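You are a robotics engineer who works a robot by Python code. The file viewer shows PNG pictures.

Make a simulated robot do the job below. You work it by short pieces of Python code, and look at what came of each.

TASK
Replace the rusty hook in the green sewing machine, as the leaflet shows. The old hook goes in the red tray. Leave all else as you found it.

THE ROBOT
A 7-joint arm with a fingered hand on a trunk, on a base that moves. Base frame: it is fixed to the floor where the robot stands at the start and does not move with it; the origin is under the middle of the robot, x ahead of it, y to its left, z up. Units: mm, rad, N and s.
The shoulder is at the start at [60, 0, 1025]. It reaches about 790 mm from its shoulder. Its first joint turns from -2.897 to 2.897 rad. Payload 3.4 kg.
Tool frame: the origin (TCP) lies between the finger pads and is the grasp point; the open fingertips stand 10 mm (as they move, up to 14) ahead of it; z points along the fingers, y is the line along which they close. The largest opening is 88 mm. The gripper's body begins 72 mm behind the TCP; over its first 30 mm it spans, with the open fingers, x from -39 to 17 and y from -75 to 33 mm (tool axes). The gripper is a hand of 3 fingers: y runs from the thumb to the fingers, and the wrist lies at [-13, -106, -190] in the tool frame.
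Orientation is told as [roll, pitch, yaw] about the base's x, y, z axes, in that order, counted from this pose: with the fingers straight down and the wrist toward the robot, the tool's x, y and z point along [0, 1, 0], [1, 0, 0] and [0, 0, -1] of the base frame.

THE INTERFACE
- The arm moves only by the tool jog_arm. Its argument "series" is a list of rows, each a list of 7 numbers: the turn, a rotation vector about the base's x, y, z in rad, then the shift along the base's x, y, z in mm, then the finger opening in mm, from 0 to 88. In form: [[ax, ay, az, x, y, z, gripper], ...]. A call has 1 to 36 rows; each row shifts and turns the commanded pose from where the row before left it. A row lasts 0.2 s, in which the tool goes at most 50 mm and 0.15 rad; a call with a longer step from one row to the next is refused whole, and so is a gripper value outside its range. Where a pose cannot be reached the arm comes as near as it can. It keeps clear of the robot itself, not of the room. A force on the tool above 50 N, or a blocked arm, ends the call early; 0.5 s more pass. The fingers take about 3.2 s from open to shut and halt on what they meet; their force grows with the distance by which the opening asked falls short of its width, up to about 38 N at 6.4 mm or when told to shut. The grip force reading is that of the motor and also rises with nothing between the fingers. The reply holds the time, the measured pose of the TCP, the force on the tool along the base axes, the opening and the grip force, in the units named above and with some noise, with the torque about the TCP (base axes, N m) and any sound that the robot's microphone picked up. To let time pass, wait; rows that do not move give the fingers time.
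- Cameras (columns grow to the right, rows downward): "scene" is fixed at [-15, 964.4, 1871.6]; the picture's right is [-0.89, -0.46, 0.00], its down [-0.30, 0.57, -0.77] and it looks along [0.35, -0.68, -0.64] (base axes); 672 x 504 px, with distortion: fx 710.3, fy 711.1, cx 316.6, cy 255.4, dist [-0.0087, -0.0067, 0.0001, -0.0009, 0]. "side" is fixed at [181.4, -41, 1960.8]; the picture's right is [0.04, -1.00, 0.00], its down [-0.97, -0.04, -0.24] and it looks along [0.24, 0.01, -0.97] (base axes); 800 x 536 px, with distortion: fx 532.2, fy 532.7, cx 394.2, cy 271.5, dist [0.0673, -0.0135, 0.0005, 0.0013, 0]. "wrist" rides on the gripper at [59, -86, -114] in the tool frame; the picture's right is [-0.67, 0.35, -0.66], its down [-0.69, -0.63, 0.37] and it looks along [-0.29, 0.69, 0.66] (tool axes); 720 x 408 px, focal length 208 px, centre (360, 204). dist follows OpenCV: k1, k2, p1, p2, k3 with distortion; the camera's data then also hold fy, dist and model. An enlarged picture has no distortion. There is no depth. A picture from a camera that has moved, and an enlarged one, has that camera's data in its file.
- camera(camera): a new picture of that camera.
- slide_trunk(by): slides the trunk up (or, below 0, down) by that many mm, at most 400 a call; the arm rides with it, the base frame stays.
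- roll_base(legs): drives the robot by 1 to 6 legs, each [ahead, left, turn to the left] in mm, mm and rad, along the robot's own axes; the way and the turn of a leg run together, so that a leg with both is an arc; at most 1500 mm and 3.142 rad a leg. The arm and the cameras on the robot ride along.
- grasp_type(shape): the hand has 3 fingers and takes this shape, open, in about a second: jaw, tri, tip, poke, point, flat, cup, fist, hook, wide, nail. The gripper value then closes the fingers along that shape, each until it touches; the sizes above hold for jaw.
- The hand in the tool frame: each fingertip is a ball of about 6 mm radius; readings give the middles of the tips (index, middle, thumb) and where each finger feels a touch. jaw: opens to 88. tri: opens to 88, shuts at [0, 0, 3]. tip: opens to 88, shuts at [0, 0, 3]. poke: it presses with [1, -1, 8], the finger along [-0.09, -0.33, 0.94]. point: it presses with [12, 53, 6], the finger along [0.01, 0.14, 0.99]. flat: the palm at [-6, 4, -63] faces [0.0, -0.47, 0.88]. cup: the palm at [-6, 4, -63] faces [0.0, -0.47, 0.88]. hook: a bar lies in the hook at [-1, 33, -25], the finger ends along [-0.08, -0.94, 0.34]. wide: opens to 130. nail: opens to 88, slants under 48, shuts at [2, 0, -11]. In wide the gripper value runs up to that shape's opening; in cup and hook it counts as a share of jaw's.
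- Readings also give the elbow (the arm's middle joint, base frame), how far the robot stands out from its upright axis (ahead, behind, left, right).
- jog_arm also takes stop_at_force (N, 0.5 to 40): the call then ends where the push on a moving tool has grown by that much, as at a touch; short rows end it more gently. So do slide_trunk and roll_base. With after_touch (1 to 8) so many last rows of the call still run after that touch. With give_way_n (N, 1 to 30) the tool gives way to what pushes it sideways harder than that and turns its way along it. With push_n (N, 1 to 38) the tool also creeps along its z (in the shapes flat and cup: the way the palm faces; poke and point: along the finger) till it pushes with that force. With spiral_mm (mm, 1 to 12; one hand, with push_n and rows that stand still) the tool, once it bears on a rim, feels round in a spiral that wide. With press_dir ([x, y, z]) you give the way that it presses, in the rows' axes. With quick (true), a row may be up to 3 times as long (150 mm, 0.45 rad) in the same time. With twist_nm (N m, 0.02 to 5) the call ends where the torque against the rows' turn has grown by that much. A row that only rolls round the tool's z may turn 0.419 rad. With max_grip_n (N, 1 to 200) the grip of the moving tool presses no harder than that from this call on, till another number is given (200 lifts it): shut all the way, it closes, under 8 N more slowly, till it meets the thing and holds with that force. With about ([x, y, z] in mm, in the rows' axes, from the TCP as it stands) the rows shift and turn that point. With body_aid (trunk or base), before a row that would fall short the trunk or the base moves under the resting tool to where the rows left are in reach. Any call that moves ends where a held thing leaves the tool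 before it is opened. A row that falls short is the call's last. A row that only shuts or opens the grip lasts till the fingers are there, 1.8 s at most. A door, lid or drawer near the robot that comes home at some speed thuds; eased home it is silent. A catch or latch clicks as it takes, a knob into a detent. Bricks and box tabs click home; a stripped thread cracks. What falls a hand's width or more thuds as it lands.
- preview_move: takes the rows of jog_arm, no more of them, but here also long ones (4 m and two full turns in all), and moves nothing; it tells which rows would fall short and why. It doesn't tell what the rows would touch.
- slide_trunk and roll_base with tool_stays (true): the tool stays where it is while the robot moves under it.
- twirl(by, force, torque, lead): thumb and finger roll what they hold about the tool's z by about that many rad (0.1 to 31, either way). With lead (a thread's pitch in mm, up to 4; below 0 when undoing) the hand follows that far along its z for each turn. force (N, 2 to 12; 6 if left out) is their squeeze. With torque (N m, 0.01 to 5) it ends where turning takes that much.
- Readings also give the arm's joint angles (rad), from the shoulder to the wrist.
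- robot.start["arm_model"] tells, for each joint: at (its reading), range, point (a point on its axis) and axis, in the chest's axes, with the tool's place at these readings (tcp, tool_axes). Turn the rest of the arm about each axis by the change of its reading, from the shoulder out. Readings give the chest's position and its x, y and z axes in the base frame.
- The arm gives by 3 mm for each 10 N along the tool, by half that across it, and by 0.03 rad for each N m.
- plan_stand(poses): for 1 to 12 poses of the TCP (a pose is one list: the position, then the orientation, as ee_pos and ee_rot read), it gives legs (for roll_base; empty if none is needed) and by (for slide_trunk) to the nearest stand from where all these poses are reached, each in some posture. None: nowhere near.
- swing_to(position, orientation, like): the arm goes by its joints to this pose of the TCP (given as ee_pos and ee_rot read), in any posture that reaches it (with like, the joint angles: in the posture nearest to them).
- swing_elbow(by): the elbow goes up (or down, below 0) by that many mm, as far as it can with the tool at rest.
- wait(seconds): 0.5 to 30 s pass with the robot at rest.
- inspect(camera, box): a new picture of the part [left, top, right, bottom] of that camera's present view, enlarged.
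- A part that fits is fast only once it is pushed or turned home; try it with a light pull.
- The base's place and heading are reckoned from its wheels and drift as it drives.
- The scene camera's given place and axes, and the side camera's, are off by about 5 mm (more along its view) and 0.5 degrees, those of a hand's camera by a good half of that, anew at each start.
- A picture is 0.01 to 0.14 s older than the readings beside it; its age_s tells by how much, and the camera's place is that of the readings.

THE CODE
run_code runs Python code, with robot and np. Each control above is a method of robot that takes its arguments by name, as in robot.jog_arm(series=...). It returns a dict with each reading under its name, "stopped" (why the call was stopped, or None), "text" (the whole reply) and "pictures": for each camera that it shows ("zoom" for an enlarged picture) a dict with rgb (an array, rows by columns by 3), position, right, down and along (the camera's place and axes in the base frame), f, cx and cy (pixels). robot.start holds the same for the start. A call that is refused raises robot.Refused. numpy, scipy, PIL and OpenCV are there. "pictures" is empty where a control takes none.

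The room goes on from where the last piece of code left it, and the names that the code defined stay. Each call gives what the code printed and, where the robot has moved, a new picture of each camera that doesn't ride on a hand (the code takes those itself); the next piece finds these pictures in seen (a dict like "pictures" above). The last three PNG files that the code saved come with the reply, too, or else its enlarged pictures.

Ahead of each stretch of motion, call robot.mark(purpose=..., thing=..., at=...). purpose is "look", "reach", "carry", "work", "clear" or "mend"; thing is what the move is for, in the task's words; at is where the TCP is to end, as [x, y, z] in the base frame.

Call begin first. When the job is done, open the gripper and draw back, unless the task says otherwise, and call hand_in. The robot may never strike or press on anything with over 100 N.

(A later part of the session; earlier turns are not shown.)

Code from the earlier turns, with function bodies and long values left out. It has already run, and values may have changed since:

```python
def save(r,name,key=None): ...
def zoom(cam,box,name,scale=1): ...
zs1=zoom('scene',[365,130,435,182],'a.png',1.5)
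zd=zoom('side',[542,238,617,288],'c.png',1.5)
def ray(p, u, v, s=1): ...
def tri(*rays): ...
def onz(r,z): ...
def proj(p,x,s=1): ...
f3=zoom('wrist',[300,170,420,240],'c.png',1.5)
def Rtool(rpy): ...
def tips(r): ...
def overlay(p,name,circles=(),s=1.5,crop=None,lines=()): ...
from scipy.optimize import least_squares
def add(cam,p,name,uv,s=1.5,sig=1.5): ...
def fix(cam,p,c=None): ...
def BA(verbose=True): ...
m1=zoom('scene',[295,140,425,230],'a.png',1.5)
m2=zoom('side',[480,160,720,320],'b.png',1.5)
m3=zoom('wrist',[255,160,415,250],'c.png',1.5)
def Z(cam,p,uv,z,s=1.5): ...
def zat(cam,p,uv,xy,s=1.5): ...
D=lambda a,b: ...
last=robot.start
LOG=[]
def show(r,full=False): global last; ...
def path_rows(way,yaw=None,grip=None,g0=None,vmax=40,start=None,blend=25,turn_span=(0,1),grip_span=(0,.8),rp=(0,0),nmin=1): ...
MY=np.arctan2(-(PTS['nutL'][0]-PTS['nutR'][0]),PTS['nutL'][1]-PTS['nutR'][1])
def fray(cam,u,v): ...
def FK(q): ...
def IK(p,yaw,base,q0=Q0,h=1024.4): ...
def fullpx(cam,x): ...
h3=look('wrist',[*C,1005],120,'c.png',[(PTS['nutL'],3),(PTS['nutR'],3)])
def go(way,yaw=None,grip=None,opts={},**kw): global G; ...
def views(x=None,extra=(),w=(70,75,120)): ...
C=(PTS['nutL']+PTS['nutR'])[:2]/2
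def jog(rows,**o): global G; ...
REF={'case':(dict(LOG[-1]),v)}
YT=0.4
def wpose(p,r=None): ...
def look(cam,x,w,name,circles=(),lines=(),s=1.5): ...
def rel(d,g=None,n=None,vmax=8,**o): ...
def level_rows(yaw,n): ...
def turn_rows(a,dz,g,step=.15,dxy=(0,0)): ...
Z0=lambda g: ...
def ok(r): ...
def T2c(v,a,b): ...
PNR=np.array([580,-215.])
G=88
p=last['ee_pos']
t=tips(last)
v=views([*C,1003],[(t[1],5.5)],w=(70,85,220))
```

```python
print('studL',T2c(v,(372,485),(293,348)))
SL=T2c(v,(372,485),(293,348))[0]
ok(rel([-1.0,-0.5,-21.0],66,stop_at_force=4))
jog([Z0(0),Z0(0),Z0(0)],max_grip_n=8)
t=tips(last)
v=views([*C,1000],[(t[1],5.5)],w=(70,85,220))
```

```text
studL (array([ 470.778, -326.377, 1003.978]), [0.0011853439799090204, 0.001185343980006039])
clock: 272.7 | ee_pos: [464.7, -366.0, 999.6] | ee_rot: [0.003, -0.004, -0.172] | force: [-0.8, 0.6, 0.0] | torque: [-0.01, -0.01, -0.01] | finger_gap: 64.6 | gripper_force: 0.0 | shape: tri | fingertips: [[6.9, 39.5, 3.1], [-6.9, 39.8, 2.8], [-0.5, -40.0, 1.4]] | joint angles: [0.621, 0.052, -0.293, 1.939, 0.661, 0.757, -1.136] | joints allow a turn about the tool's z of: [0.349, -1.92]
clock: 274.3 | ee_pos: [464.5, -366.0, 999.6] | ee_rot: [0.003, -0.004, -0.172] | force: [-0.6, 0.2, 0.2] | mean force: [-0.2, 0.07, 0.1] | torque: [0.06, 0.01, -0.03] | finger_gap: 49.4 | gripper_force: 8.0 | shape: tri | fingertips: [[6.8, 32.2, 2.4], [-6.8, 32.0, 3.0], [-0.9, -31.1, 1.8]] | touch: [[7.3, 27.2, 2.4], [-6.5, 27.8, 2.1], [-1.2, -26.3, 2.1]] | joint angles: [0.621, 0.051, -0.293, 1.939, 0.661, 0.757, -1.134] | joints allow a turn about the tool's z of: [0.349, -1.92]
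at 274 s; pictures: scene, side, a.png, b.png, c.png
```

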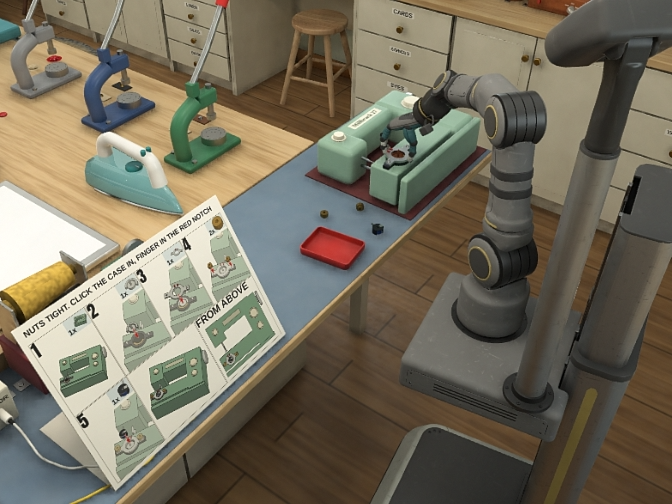

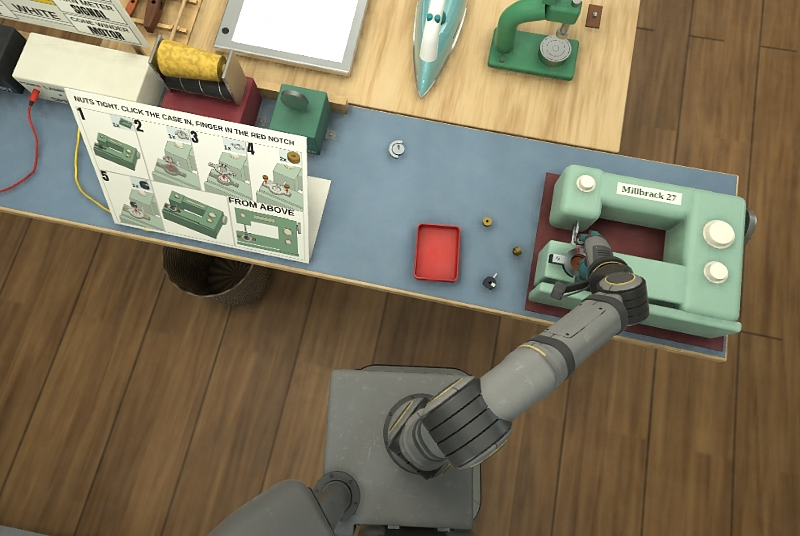

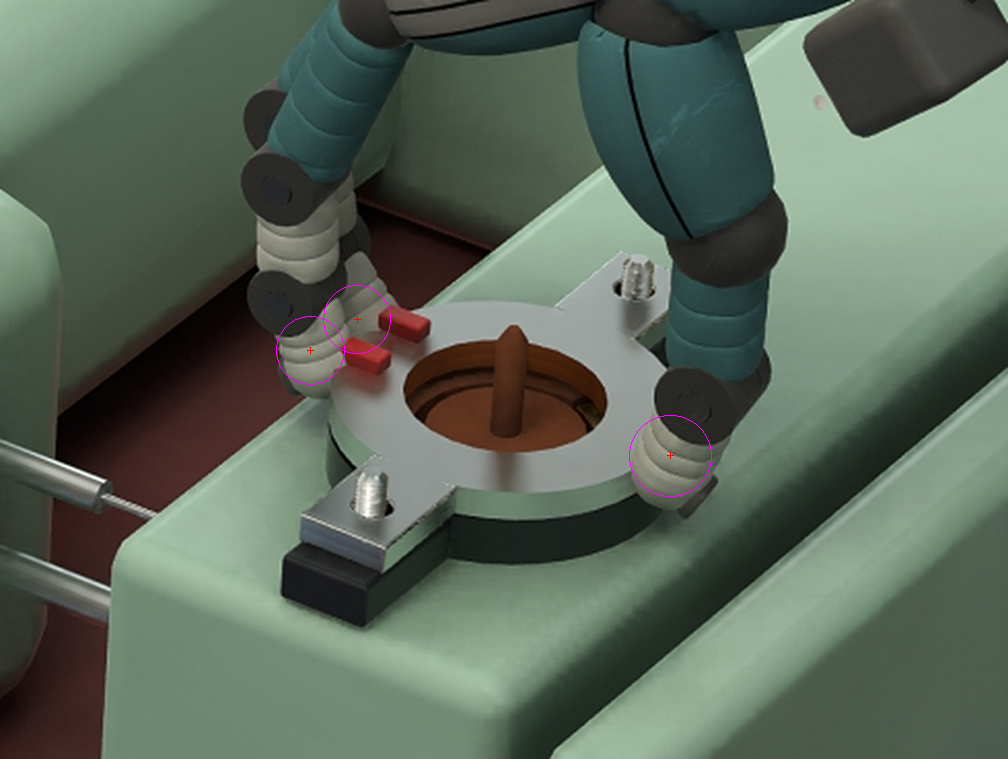

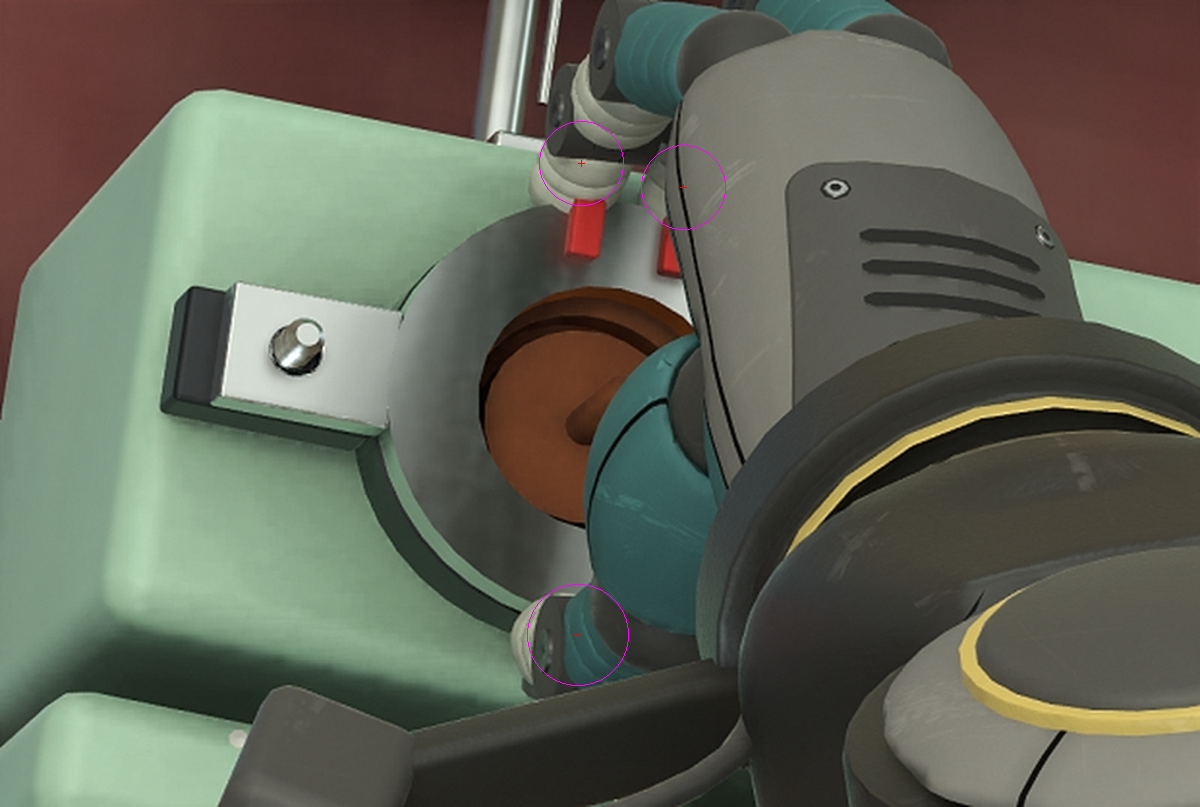

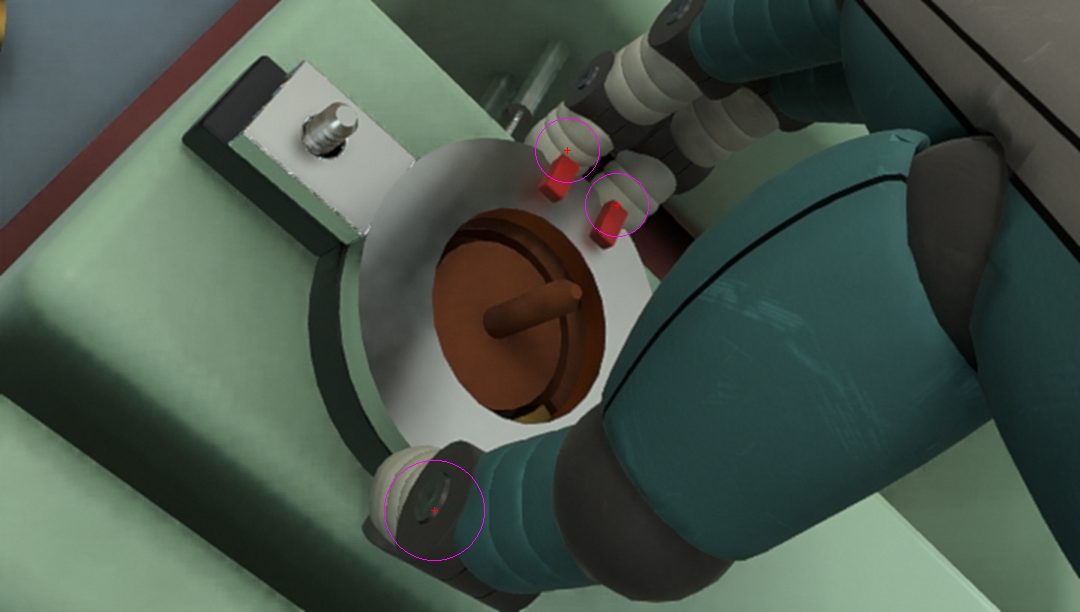

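```python
REF['ring']=(dict(LOG[-1]),v)
robot.mark(purpose='carry',thing='ring',at=[665,-235,890])
jog([[0,0,0,0,0,d,0] for d in (1,1.5,1.5,2,2,2,2,3,4,5,4)],stop_at_force=5)
t=tips(last)
v=views([*C,1010],[(t[1],5.5)],w=(70,85,220))
```

```text
clock: 275.9 | ee_pos: [463.9, -365.5, 1004.8] | ee_rot: [0.003, -0.004, -0.174] | force: [2.8, -0.8, 2.2] | torque: [0.02, 0.06, -0.06] | finger_gap: 43.4 | gripper_force: 7.9 | shape: tri | fingertips: [[7.7, 29.0, 3.3], [-6.8, 28.9, 3.0], [-0.4, -25.4, 2.3]] | touch: [[6.9, 25.0, 0.9], [-6.2, 25.4, 3.0], [-0.2, -27.6, 9.7]] | joint angles: [0.618, 0.047, -0.293, 1.925, 0.644, 0.768, -1.112] | joints allow a turn about the tool's z of: [0.349, -1.92] | stopped in row 5: the force on the tool changed by as much as was asked; the commanded pose now lies on the row's line, as far along as the tool got
at 276 s; pictures: scene, side, a.png, b.png, c.png
```

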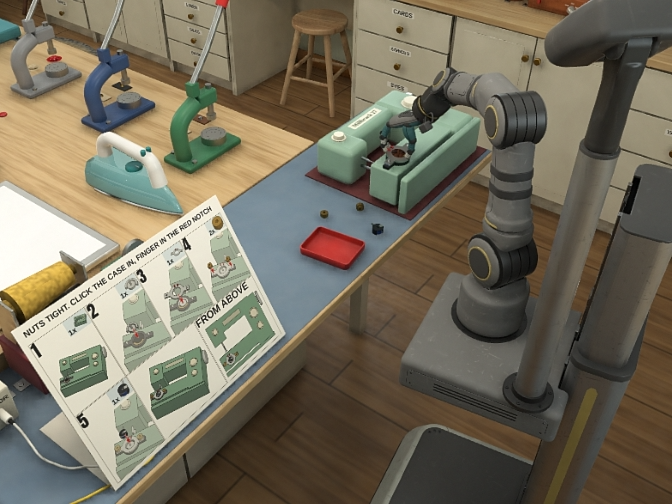

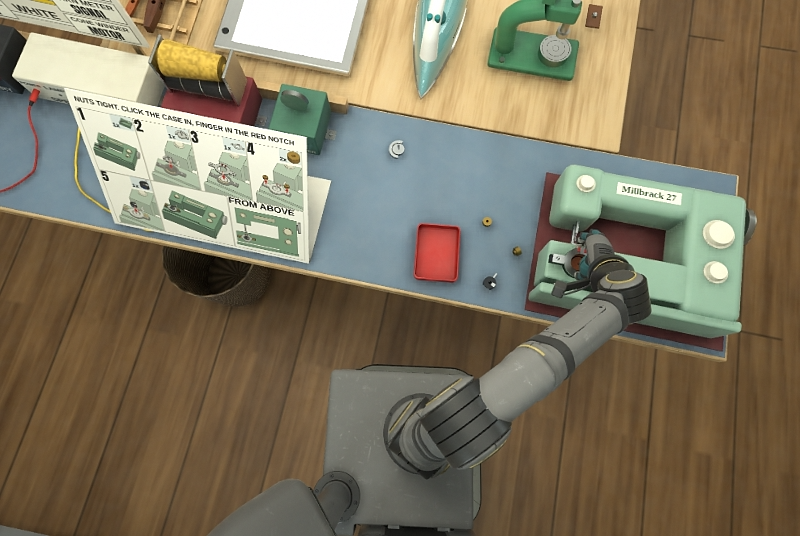

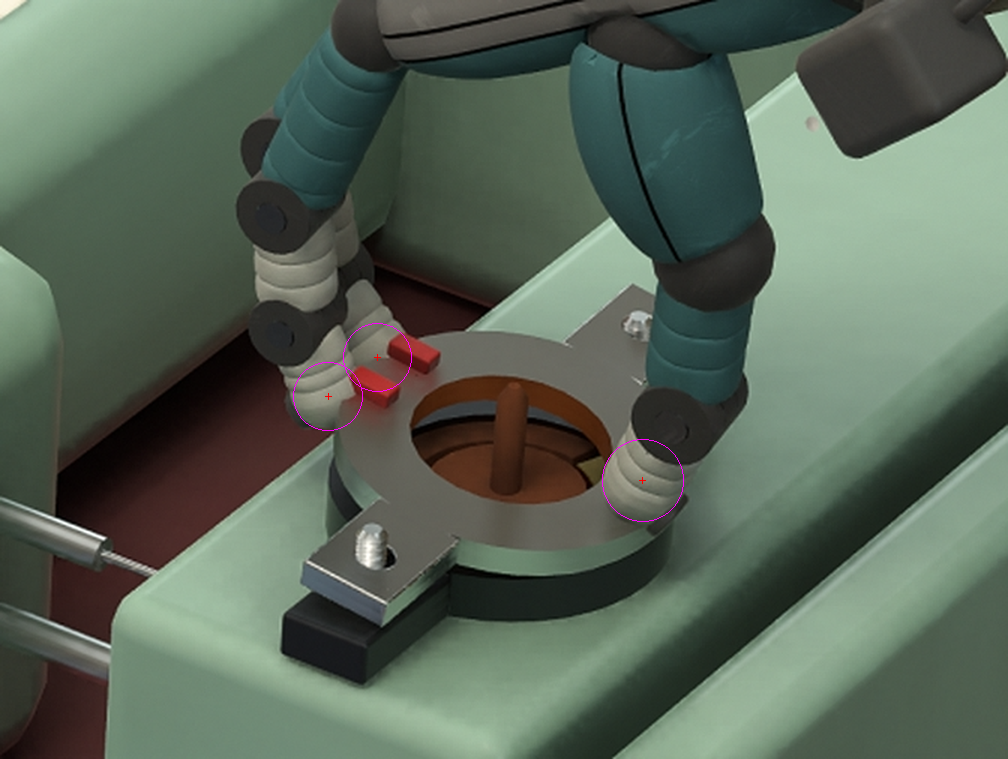

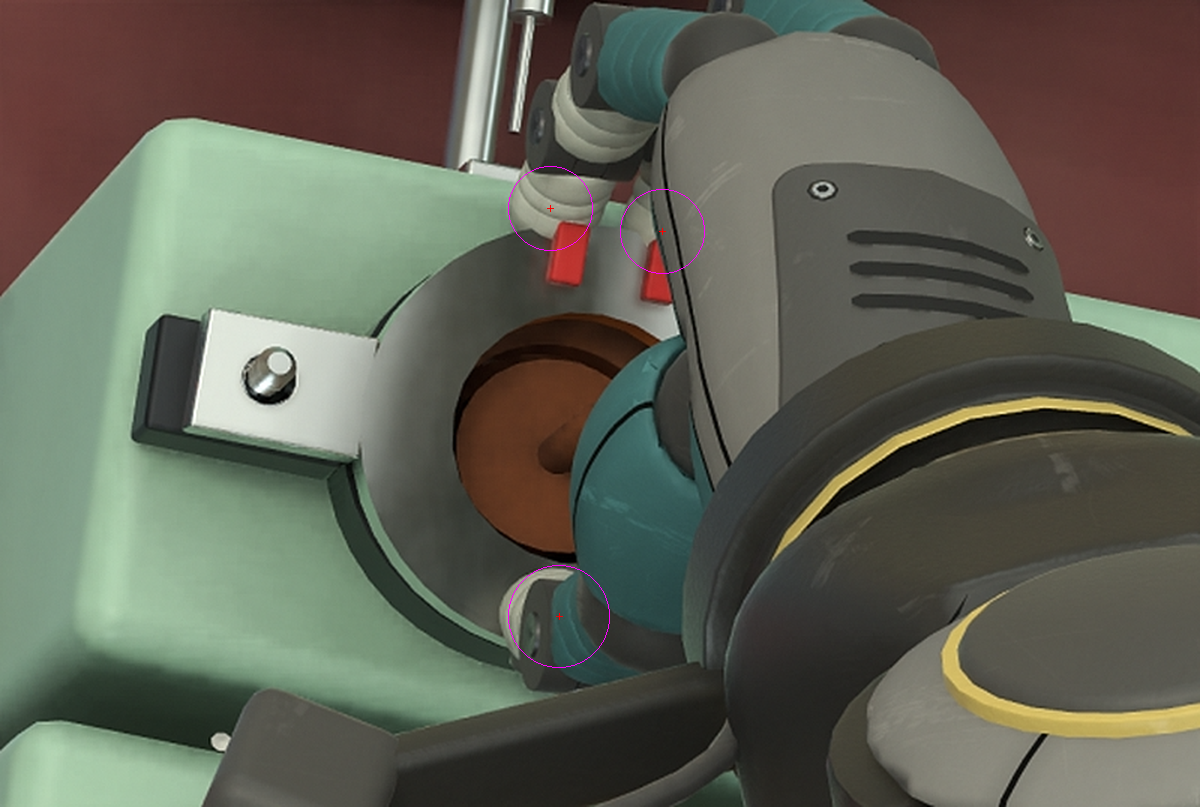

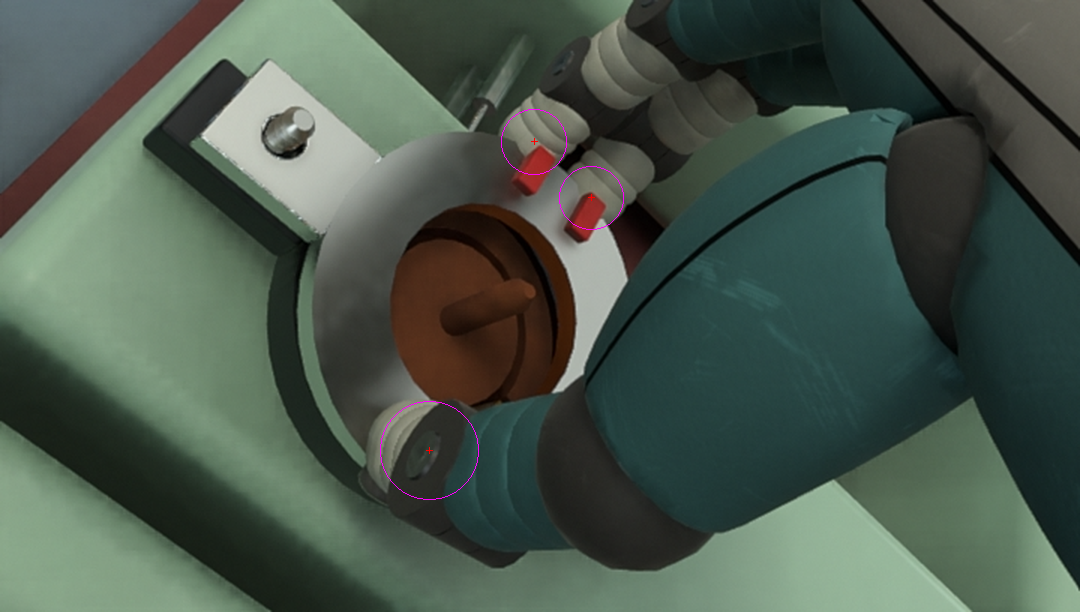

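```python
EX=np.array([np.cos(MY),np.sin(MY),0]);EY=np.array([-np.sin(MY),np.cos(MY),0]);C3=np.array([*C,0])
def M2B(a,b,z): return C3+a*EX+b*EY+[0,0,z]
LINES=[('side',zd,(30,711),(490,806)),('scene',zs1,(525,706),(1008,302)),('wrist',f3,(72,304),(388,612)),('wrist',h3,(85,265),(388,612)),
('side',m2,(262,708),(560,768)),('scene',m1,(855,603),(1008,463)),('wrist',m3,(175,440),(320,612)),('scene',m1,(820,345),(800,590)),('side',m2,(258,675),(312,622)),('wrist',m3,(180,413),(322,304)),('scene',m1,(808,599),(833,608))]
import itertools
def res(x):
    x0,x1,yl,zt,r=x
    cs=np.array([M2B(a,b,z) for a in (x0+r,x1-r) for b in (yl-r,-100) for z in (882.5+r,zt-r)]);out=[]
    for cam,p,a,b in LINES:
        o,d1=ray(fix(cam,p),*a,1.5);_,d2=ray(fix(cam,p),*b,1.5);n=np.cross(d1,d2);n/=np.linalg.norm(n)
        if (cs.mean(0)-o)@n>0:n=-n
        out.append(((cs-o)@n).max()+r)
    return out
s=least_squares(res,[-68,-48,62,1000,5]);print(s.x,s.fun);RIDGE=s.x
x0,x1,yl,zt,r=s.x
L=[[M2B(x0,-150,zt),M2B(x0,yl,zt),M2B(x1,yl,zt),M2B(x1,-150,zt)],[M2B(x0,yl,zt),M2B(x0,yl,882.5),M2B(x1,yl,882.5),M2B(x1,yl,zt)]]
overlay(fix('scene',m1),'a.png',lines=L);overlay(fix('side',m2),'b.png',lines=L);overlay(fix('wrist',REF['case_up'][1][2]),'c.png',lines=L)
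```

```text
[-62.753 -44.778  59.362 980.246   6.204] [-0.234 -0.027 -0.046  0.268  0.525  0.016 -0.591 -0.388  0.666 -0.313
 -0.054]
at 276 s; pictures: a.png, b.png, c.png
```

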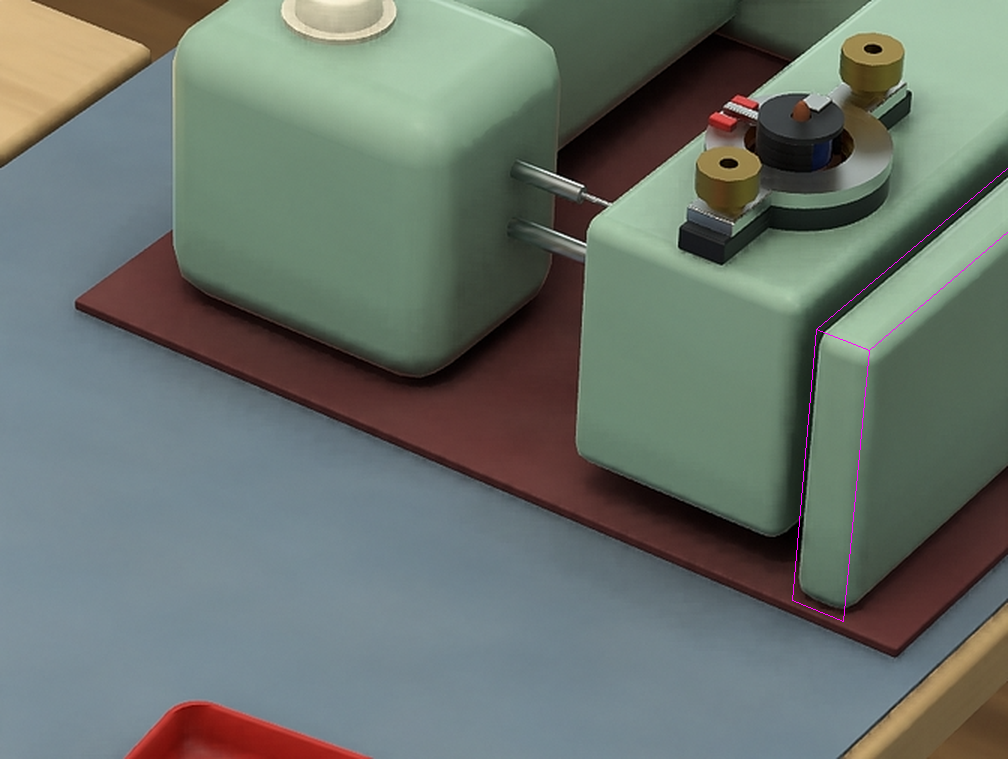

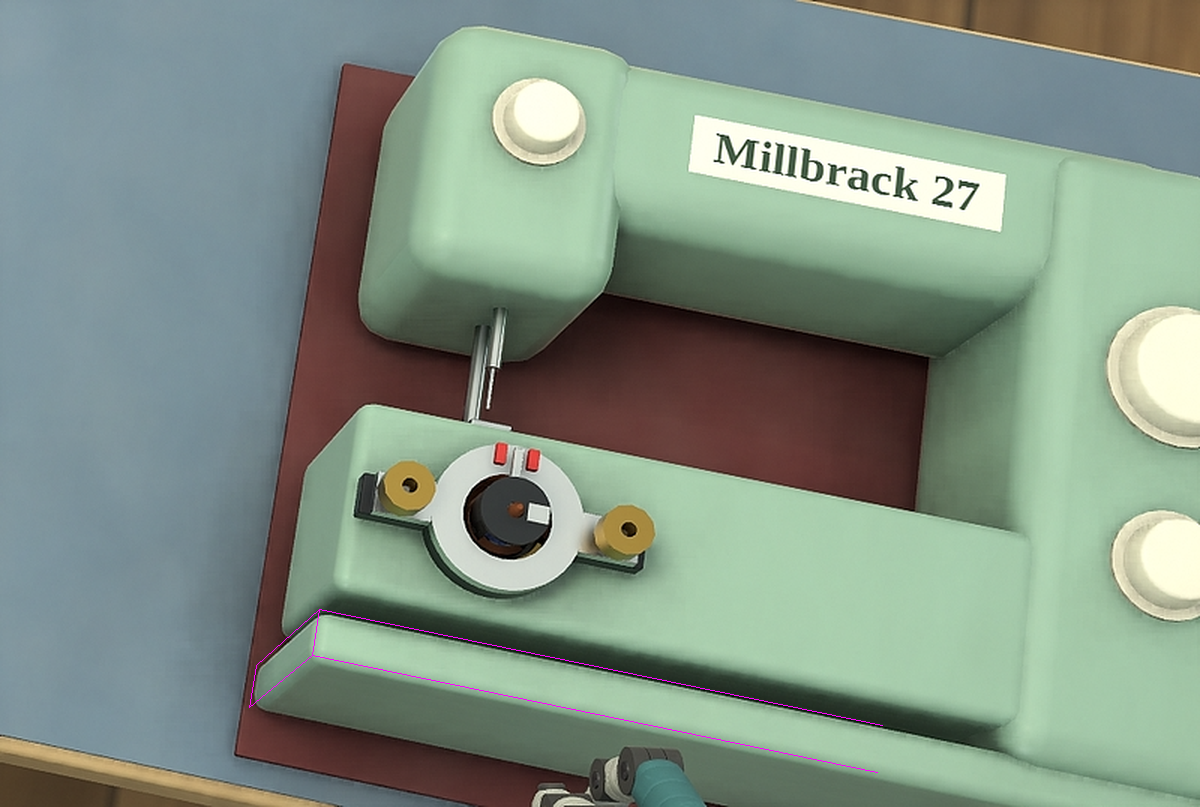

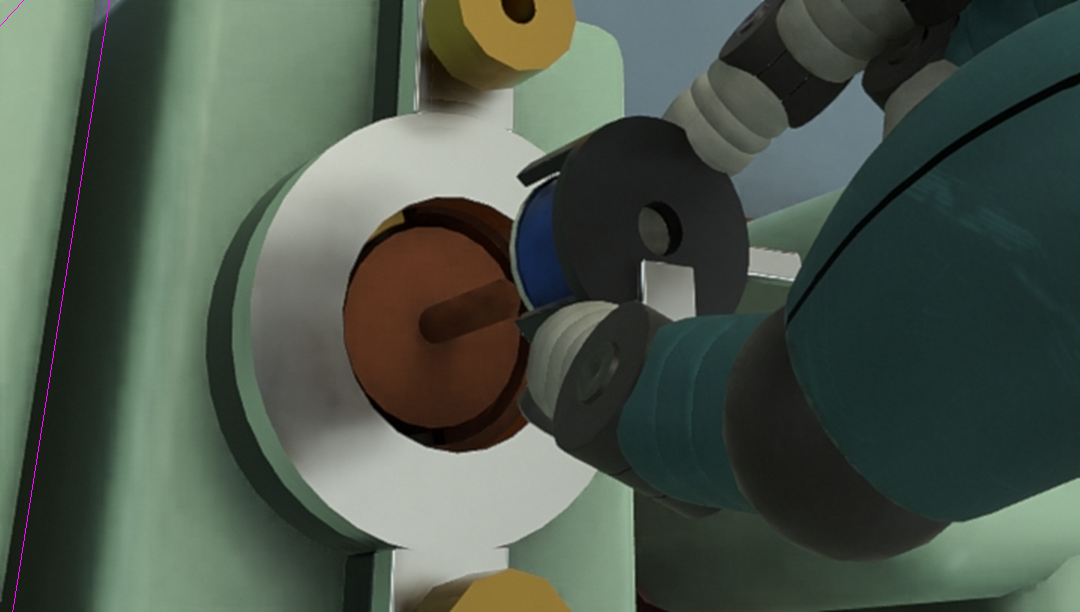

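```python
robot.mark(purpose='mend',thing='ring',at=[*map(float,C),997])
jog([Z0(64)])
go([[C[0]+.2,C[1],997.0]],MY,64,rp=(0,-0.025),vmax=3,opts=dict(stop_at_force=4))
def views3(x=None,w=(70,85,220),extra=()):
    t=tips(last);print('tips',t.round(1).tolist());return views(x,[(t[1],5.5)]+list(extra),w=w)
v=views3([*C,1000])
```

```text
clock: 277.4 | ee_pos: [462.8, -364.0, 1003.6] | ee_rot: [0.003, -0.004, -0.172] | force: [0.0, 0.3, -0.4] | mean force: [1.23, -0.13, 1.42] | torque: [-0.02, -0.02, 0.03] | finger_gap: 63.6 | gripper_force: 0.1 | shape: tri | fingertips: [[9.0, 38.3, 3.1], [-6.8, 38.4, 2.9], [0.4, -39.1, 0.8]] | joint angles: [0.62, 0.045, -0.293, 1.93, 0.649, 0.768, -1.121] | joints allow a turn about the tool's z of: [0.349, -1.92]
clock: 278.5 | ee_pos: [464.7, -368.3, 997.6] | ee_rot: [0.002, -0.016, -0.172] | force: [-0.3, -0.2, 0.2] | torque: [-0.02, 0.0, 0.01] | finger_gap: 63.3 | gripper_force: 0.0 | shape: tri | fingertips: [[9.0, 38.3, 3.1], [-6.8, 38.4, 2.9], [0.4, -39.1, 0.8]] | joint angles: [0.625, 0.059, -0.295, 1.943, 0.689, 0.745, -1.164] | joints allow a turn about the tool's z of: [0.349, -1.92]
tips [[504.0, -366.0, 995.1], [501.4, -381.6, 995.3], [426.3, -361.2, 996.2]]
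at 278 s; pictures: scene, side, a.png, b.png, c.png
```

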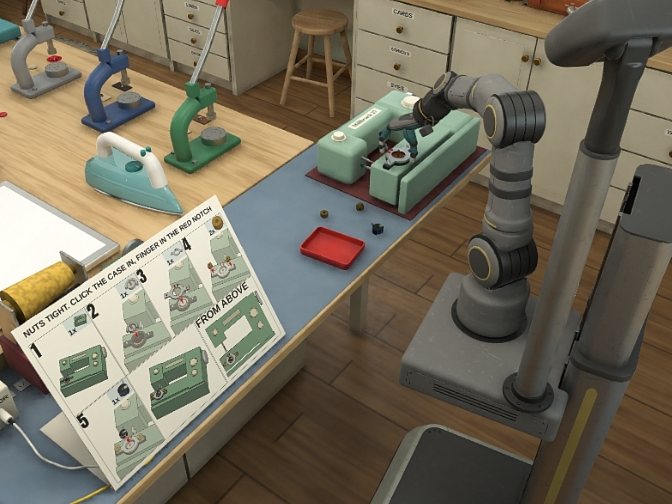

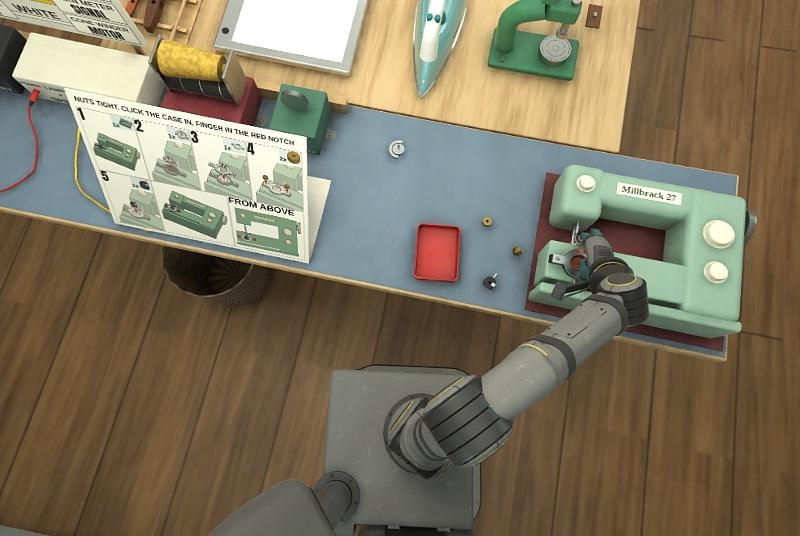

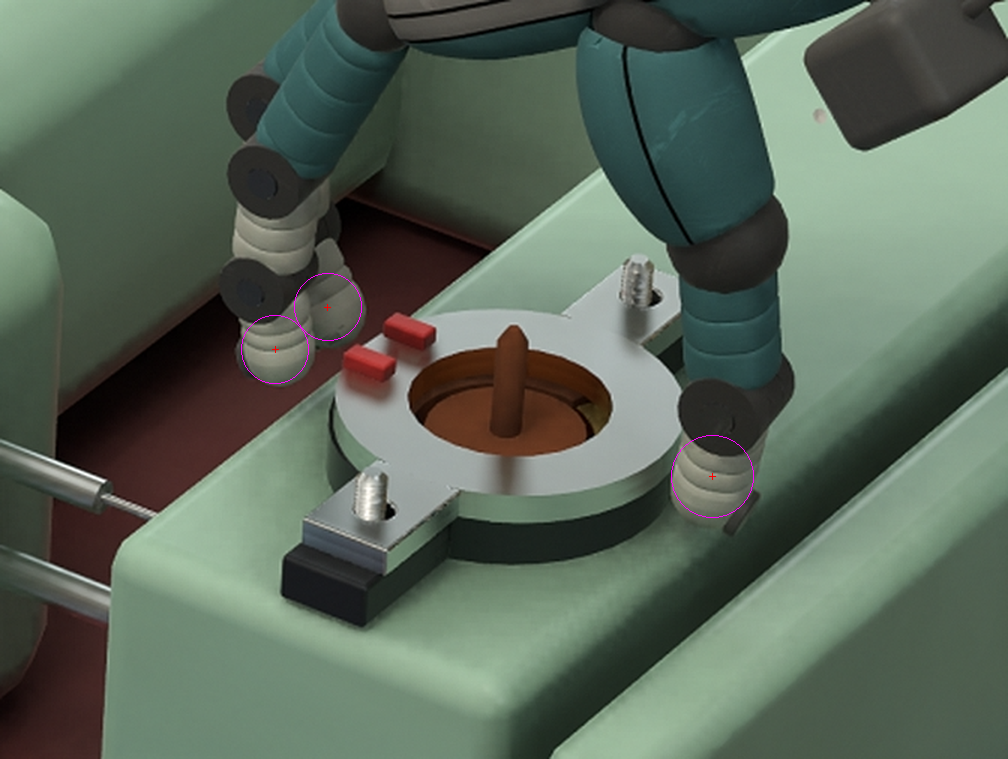

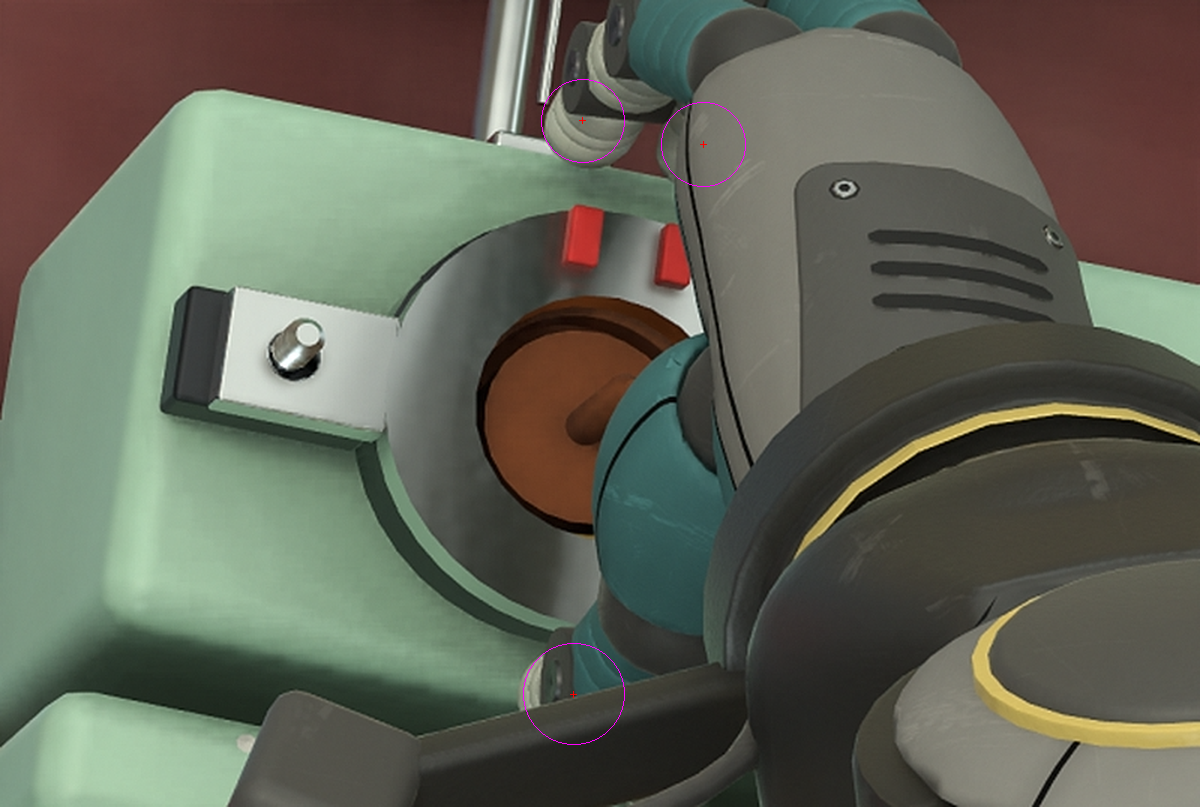

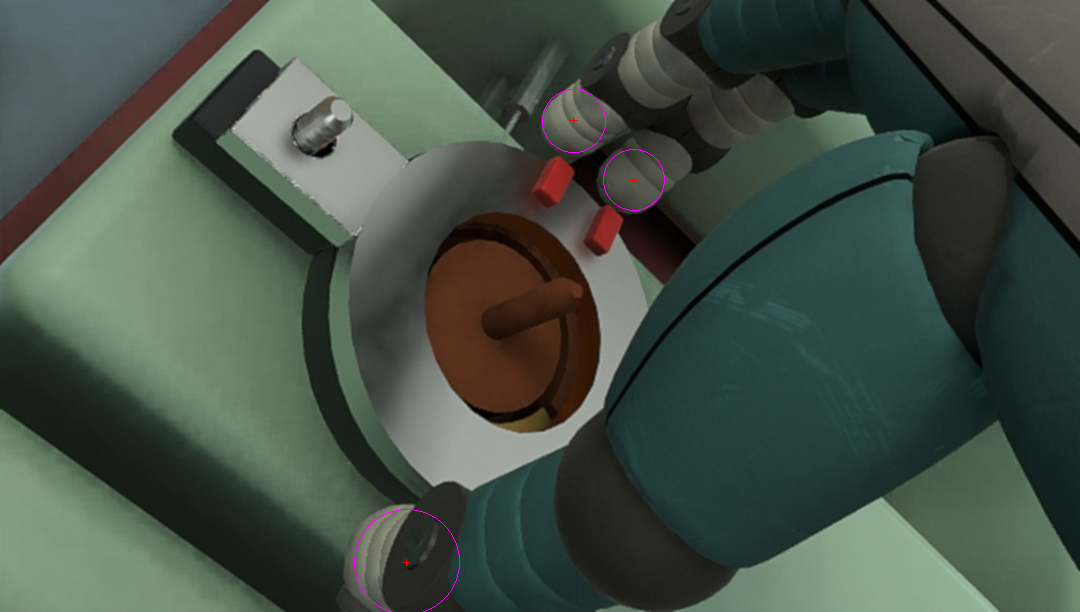

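```python
jog([[0,0,0,-0.9,1.6,-1.2,64],Z0(64),Z0(0),Z0(0),Z0(0)],max_grip_n=8)
v=views3([*C,1000])
```

```text
clock: 280.8 | ee_pos: [464.5, -365.3, 995.3] | ee_rot: [0.002, -0.018, -0.17] | force: [0.2, 0.2, -0.6] | mean force: [-0.01, -0.22, -0.03] | torque: [0.0, -0.06, 0.0] | finger_gap: 49.1 | gripper_force: 7.5 | shape: tri | fingertips: [[7.5, 31.1, 3.5], [-6.6, 31.0, 3.6], [0.4, -31.9, 2.0]] | touch: [[6.5, 26.5, 2.8], [-5.9, 26.7, 3.3], [0.4, -28.3, 3.2]] | joint angles: [0.625, 0.054, -0.293, 1.955, 0.695, 0.74, -1.171] | joints allow a turn about the tool's z of: [0.349, -1.92]
tips [[496.5, -363.2, 992.4], [494.0, -377.1, 992.2], [433.2, -359.5, 992.7]]
at 281 s; pictures: scene, side, a.png, b.png, c.png
```

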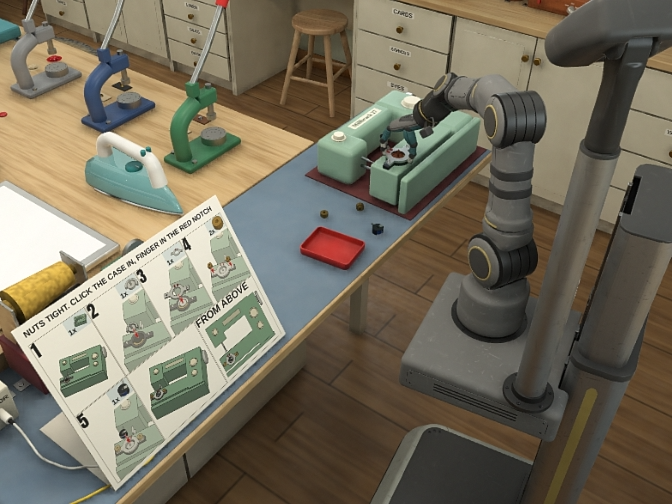

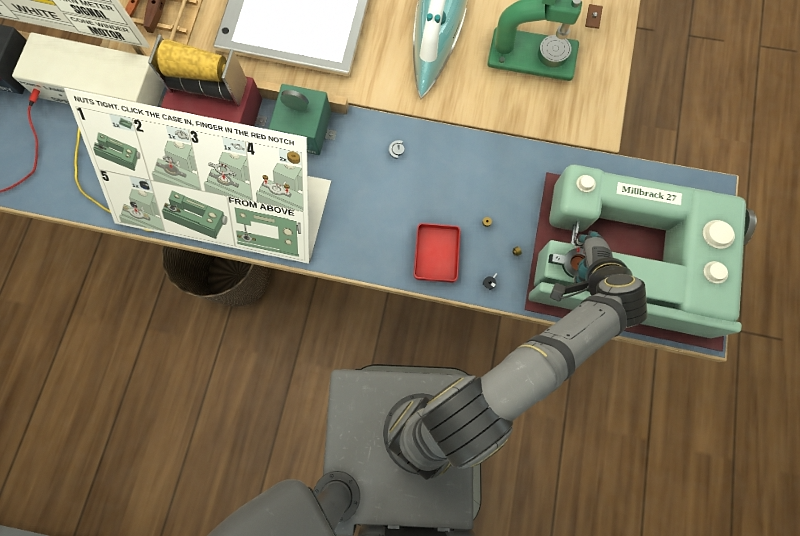

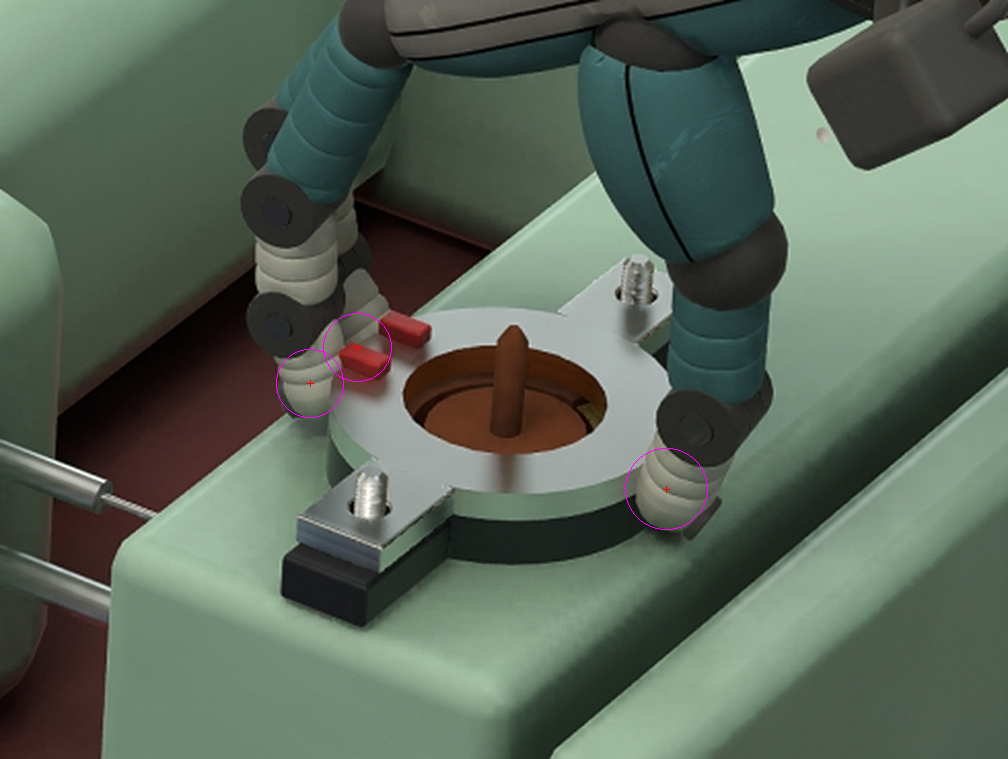

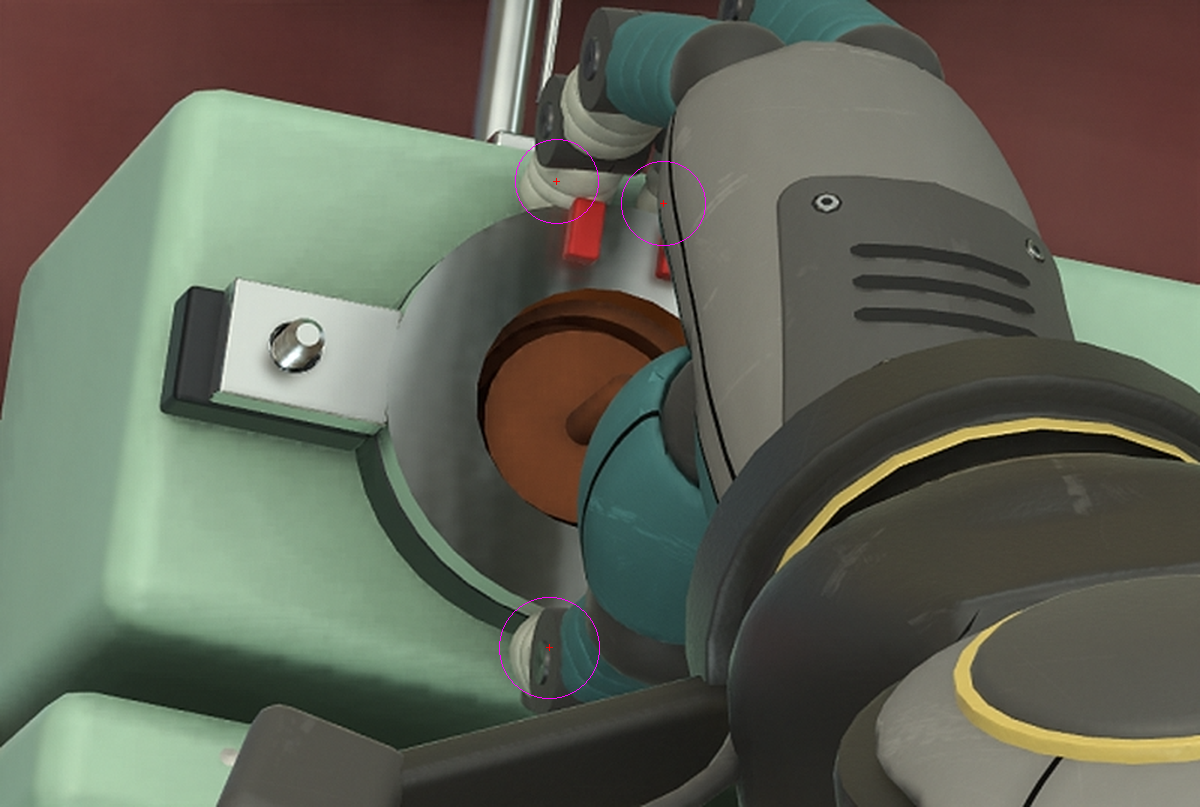

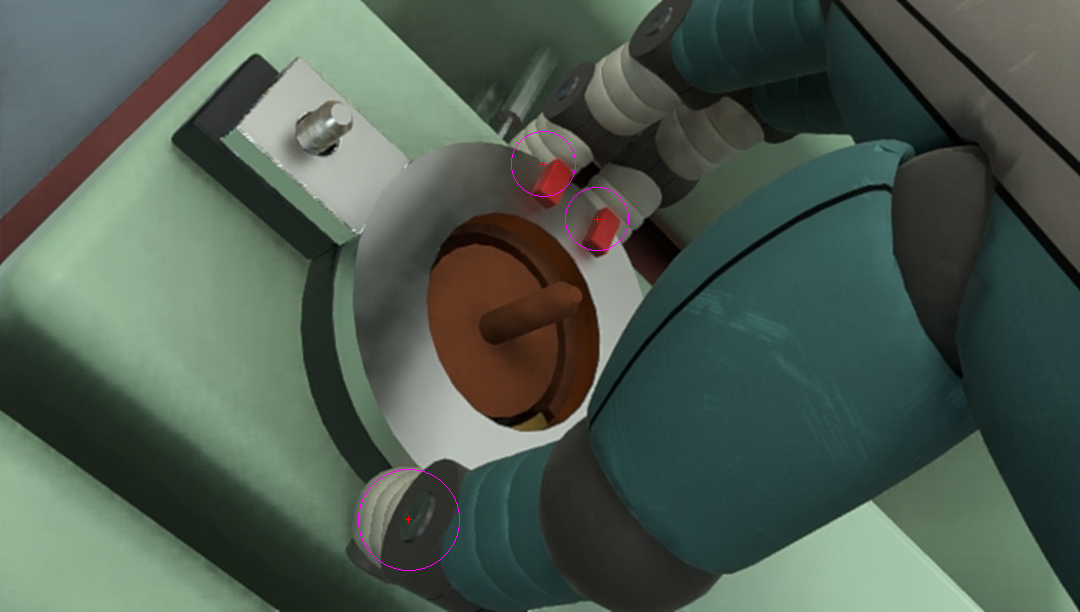

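```python
REF['ring']=(dict(LOG[-1]),v)
robot.mark(purpose='carry',thing='ring',at=[543,-112,899])
jog([[0,0,0,0,0,d,0] for d in (1,1,1,1,1,1)],stop_at_force=16)
v=views3([*C,1000])
```

```text
clock: 282.3 | ee_pos: [464.9, -366.1, 1000.6] | ee_rot: [0.002, -0.018, -0.172] | force: [1.2, -0.3, -2.6] | torque: [0.01, 0.0, 0.0] | finger_gap: 48.2 | gripper_force: 8.2 | shape: tri | fingertips: [[8.4, 29.8, 4.8], [-7.8, 29.4, 3.1], [0.4, -31.9, 2.0]] | touch: [[6.7, 25.7, 3.3], [-6.4, 26.1, 3.4], [0.4, -27.7, 2.5]] | joint angles: [0.623, 0.047, -0.295, 1.943, 0.679, 0.752, -1.152] | joints allow a turn about the tool's z of: [0.349, -1.92]
tips [[495.8, -362.9, 996.4], [492.6, -378.8, 998.0], [433.6, -360.2, 998.0]]
at 282 s; pictures: scene, side, a.png, b.png, c.png
```

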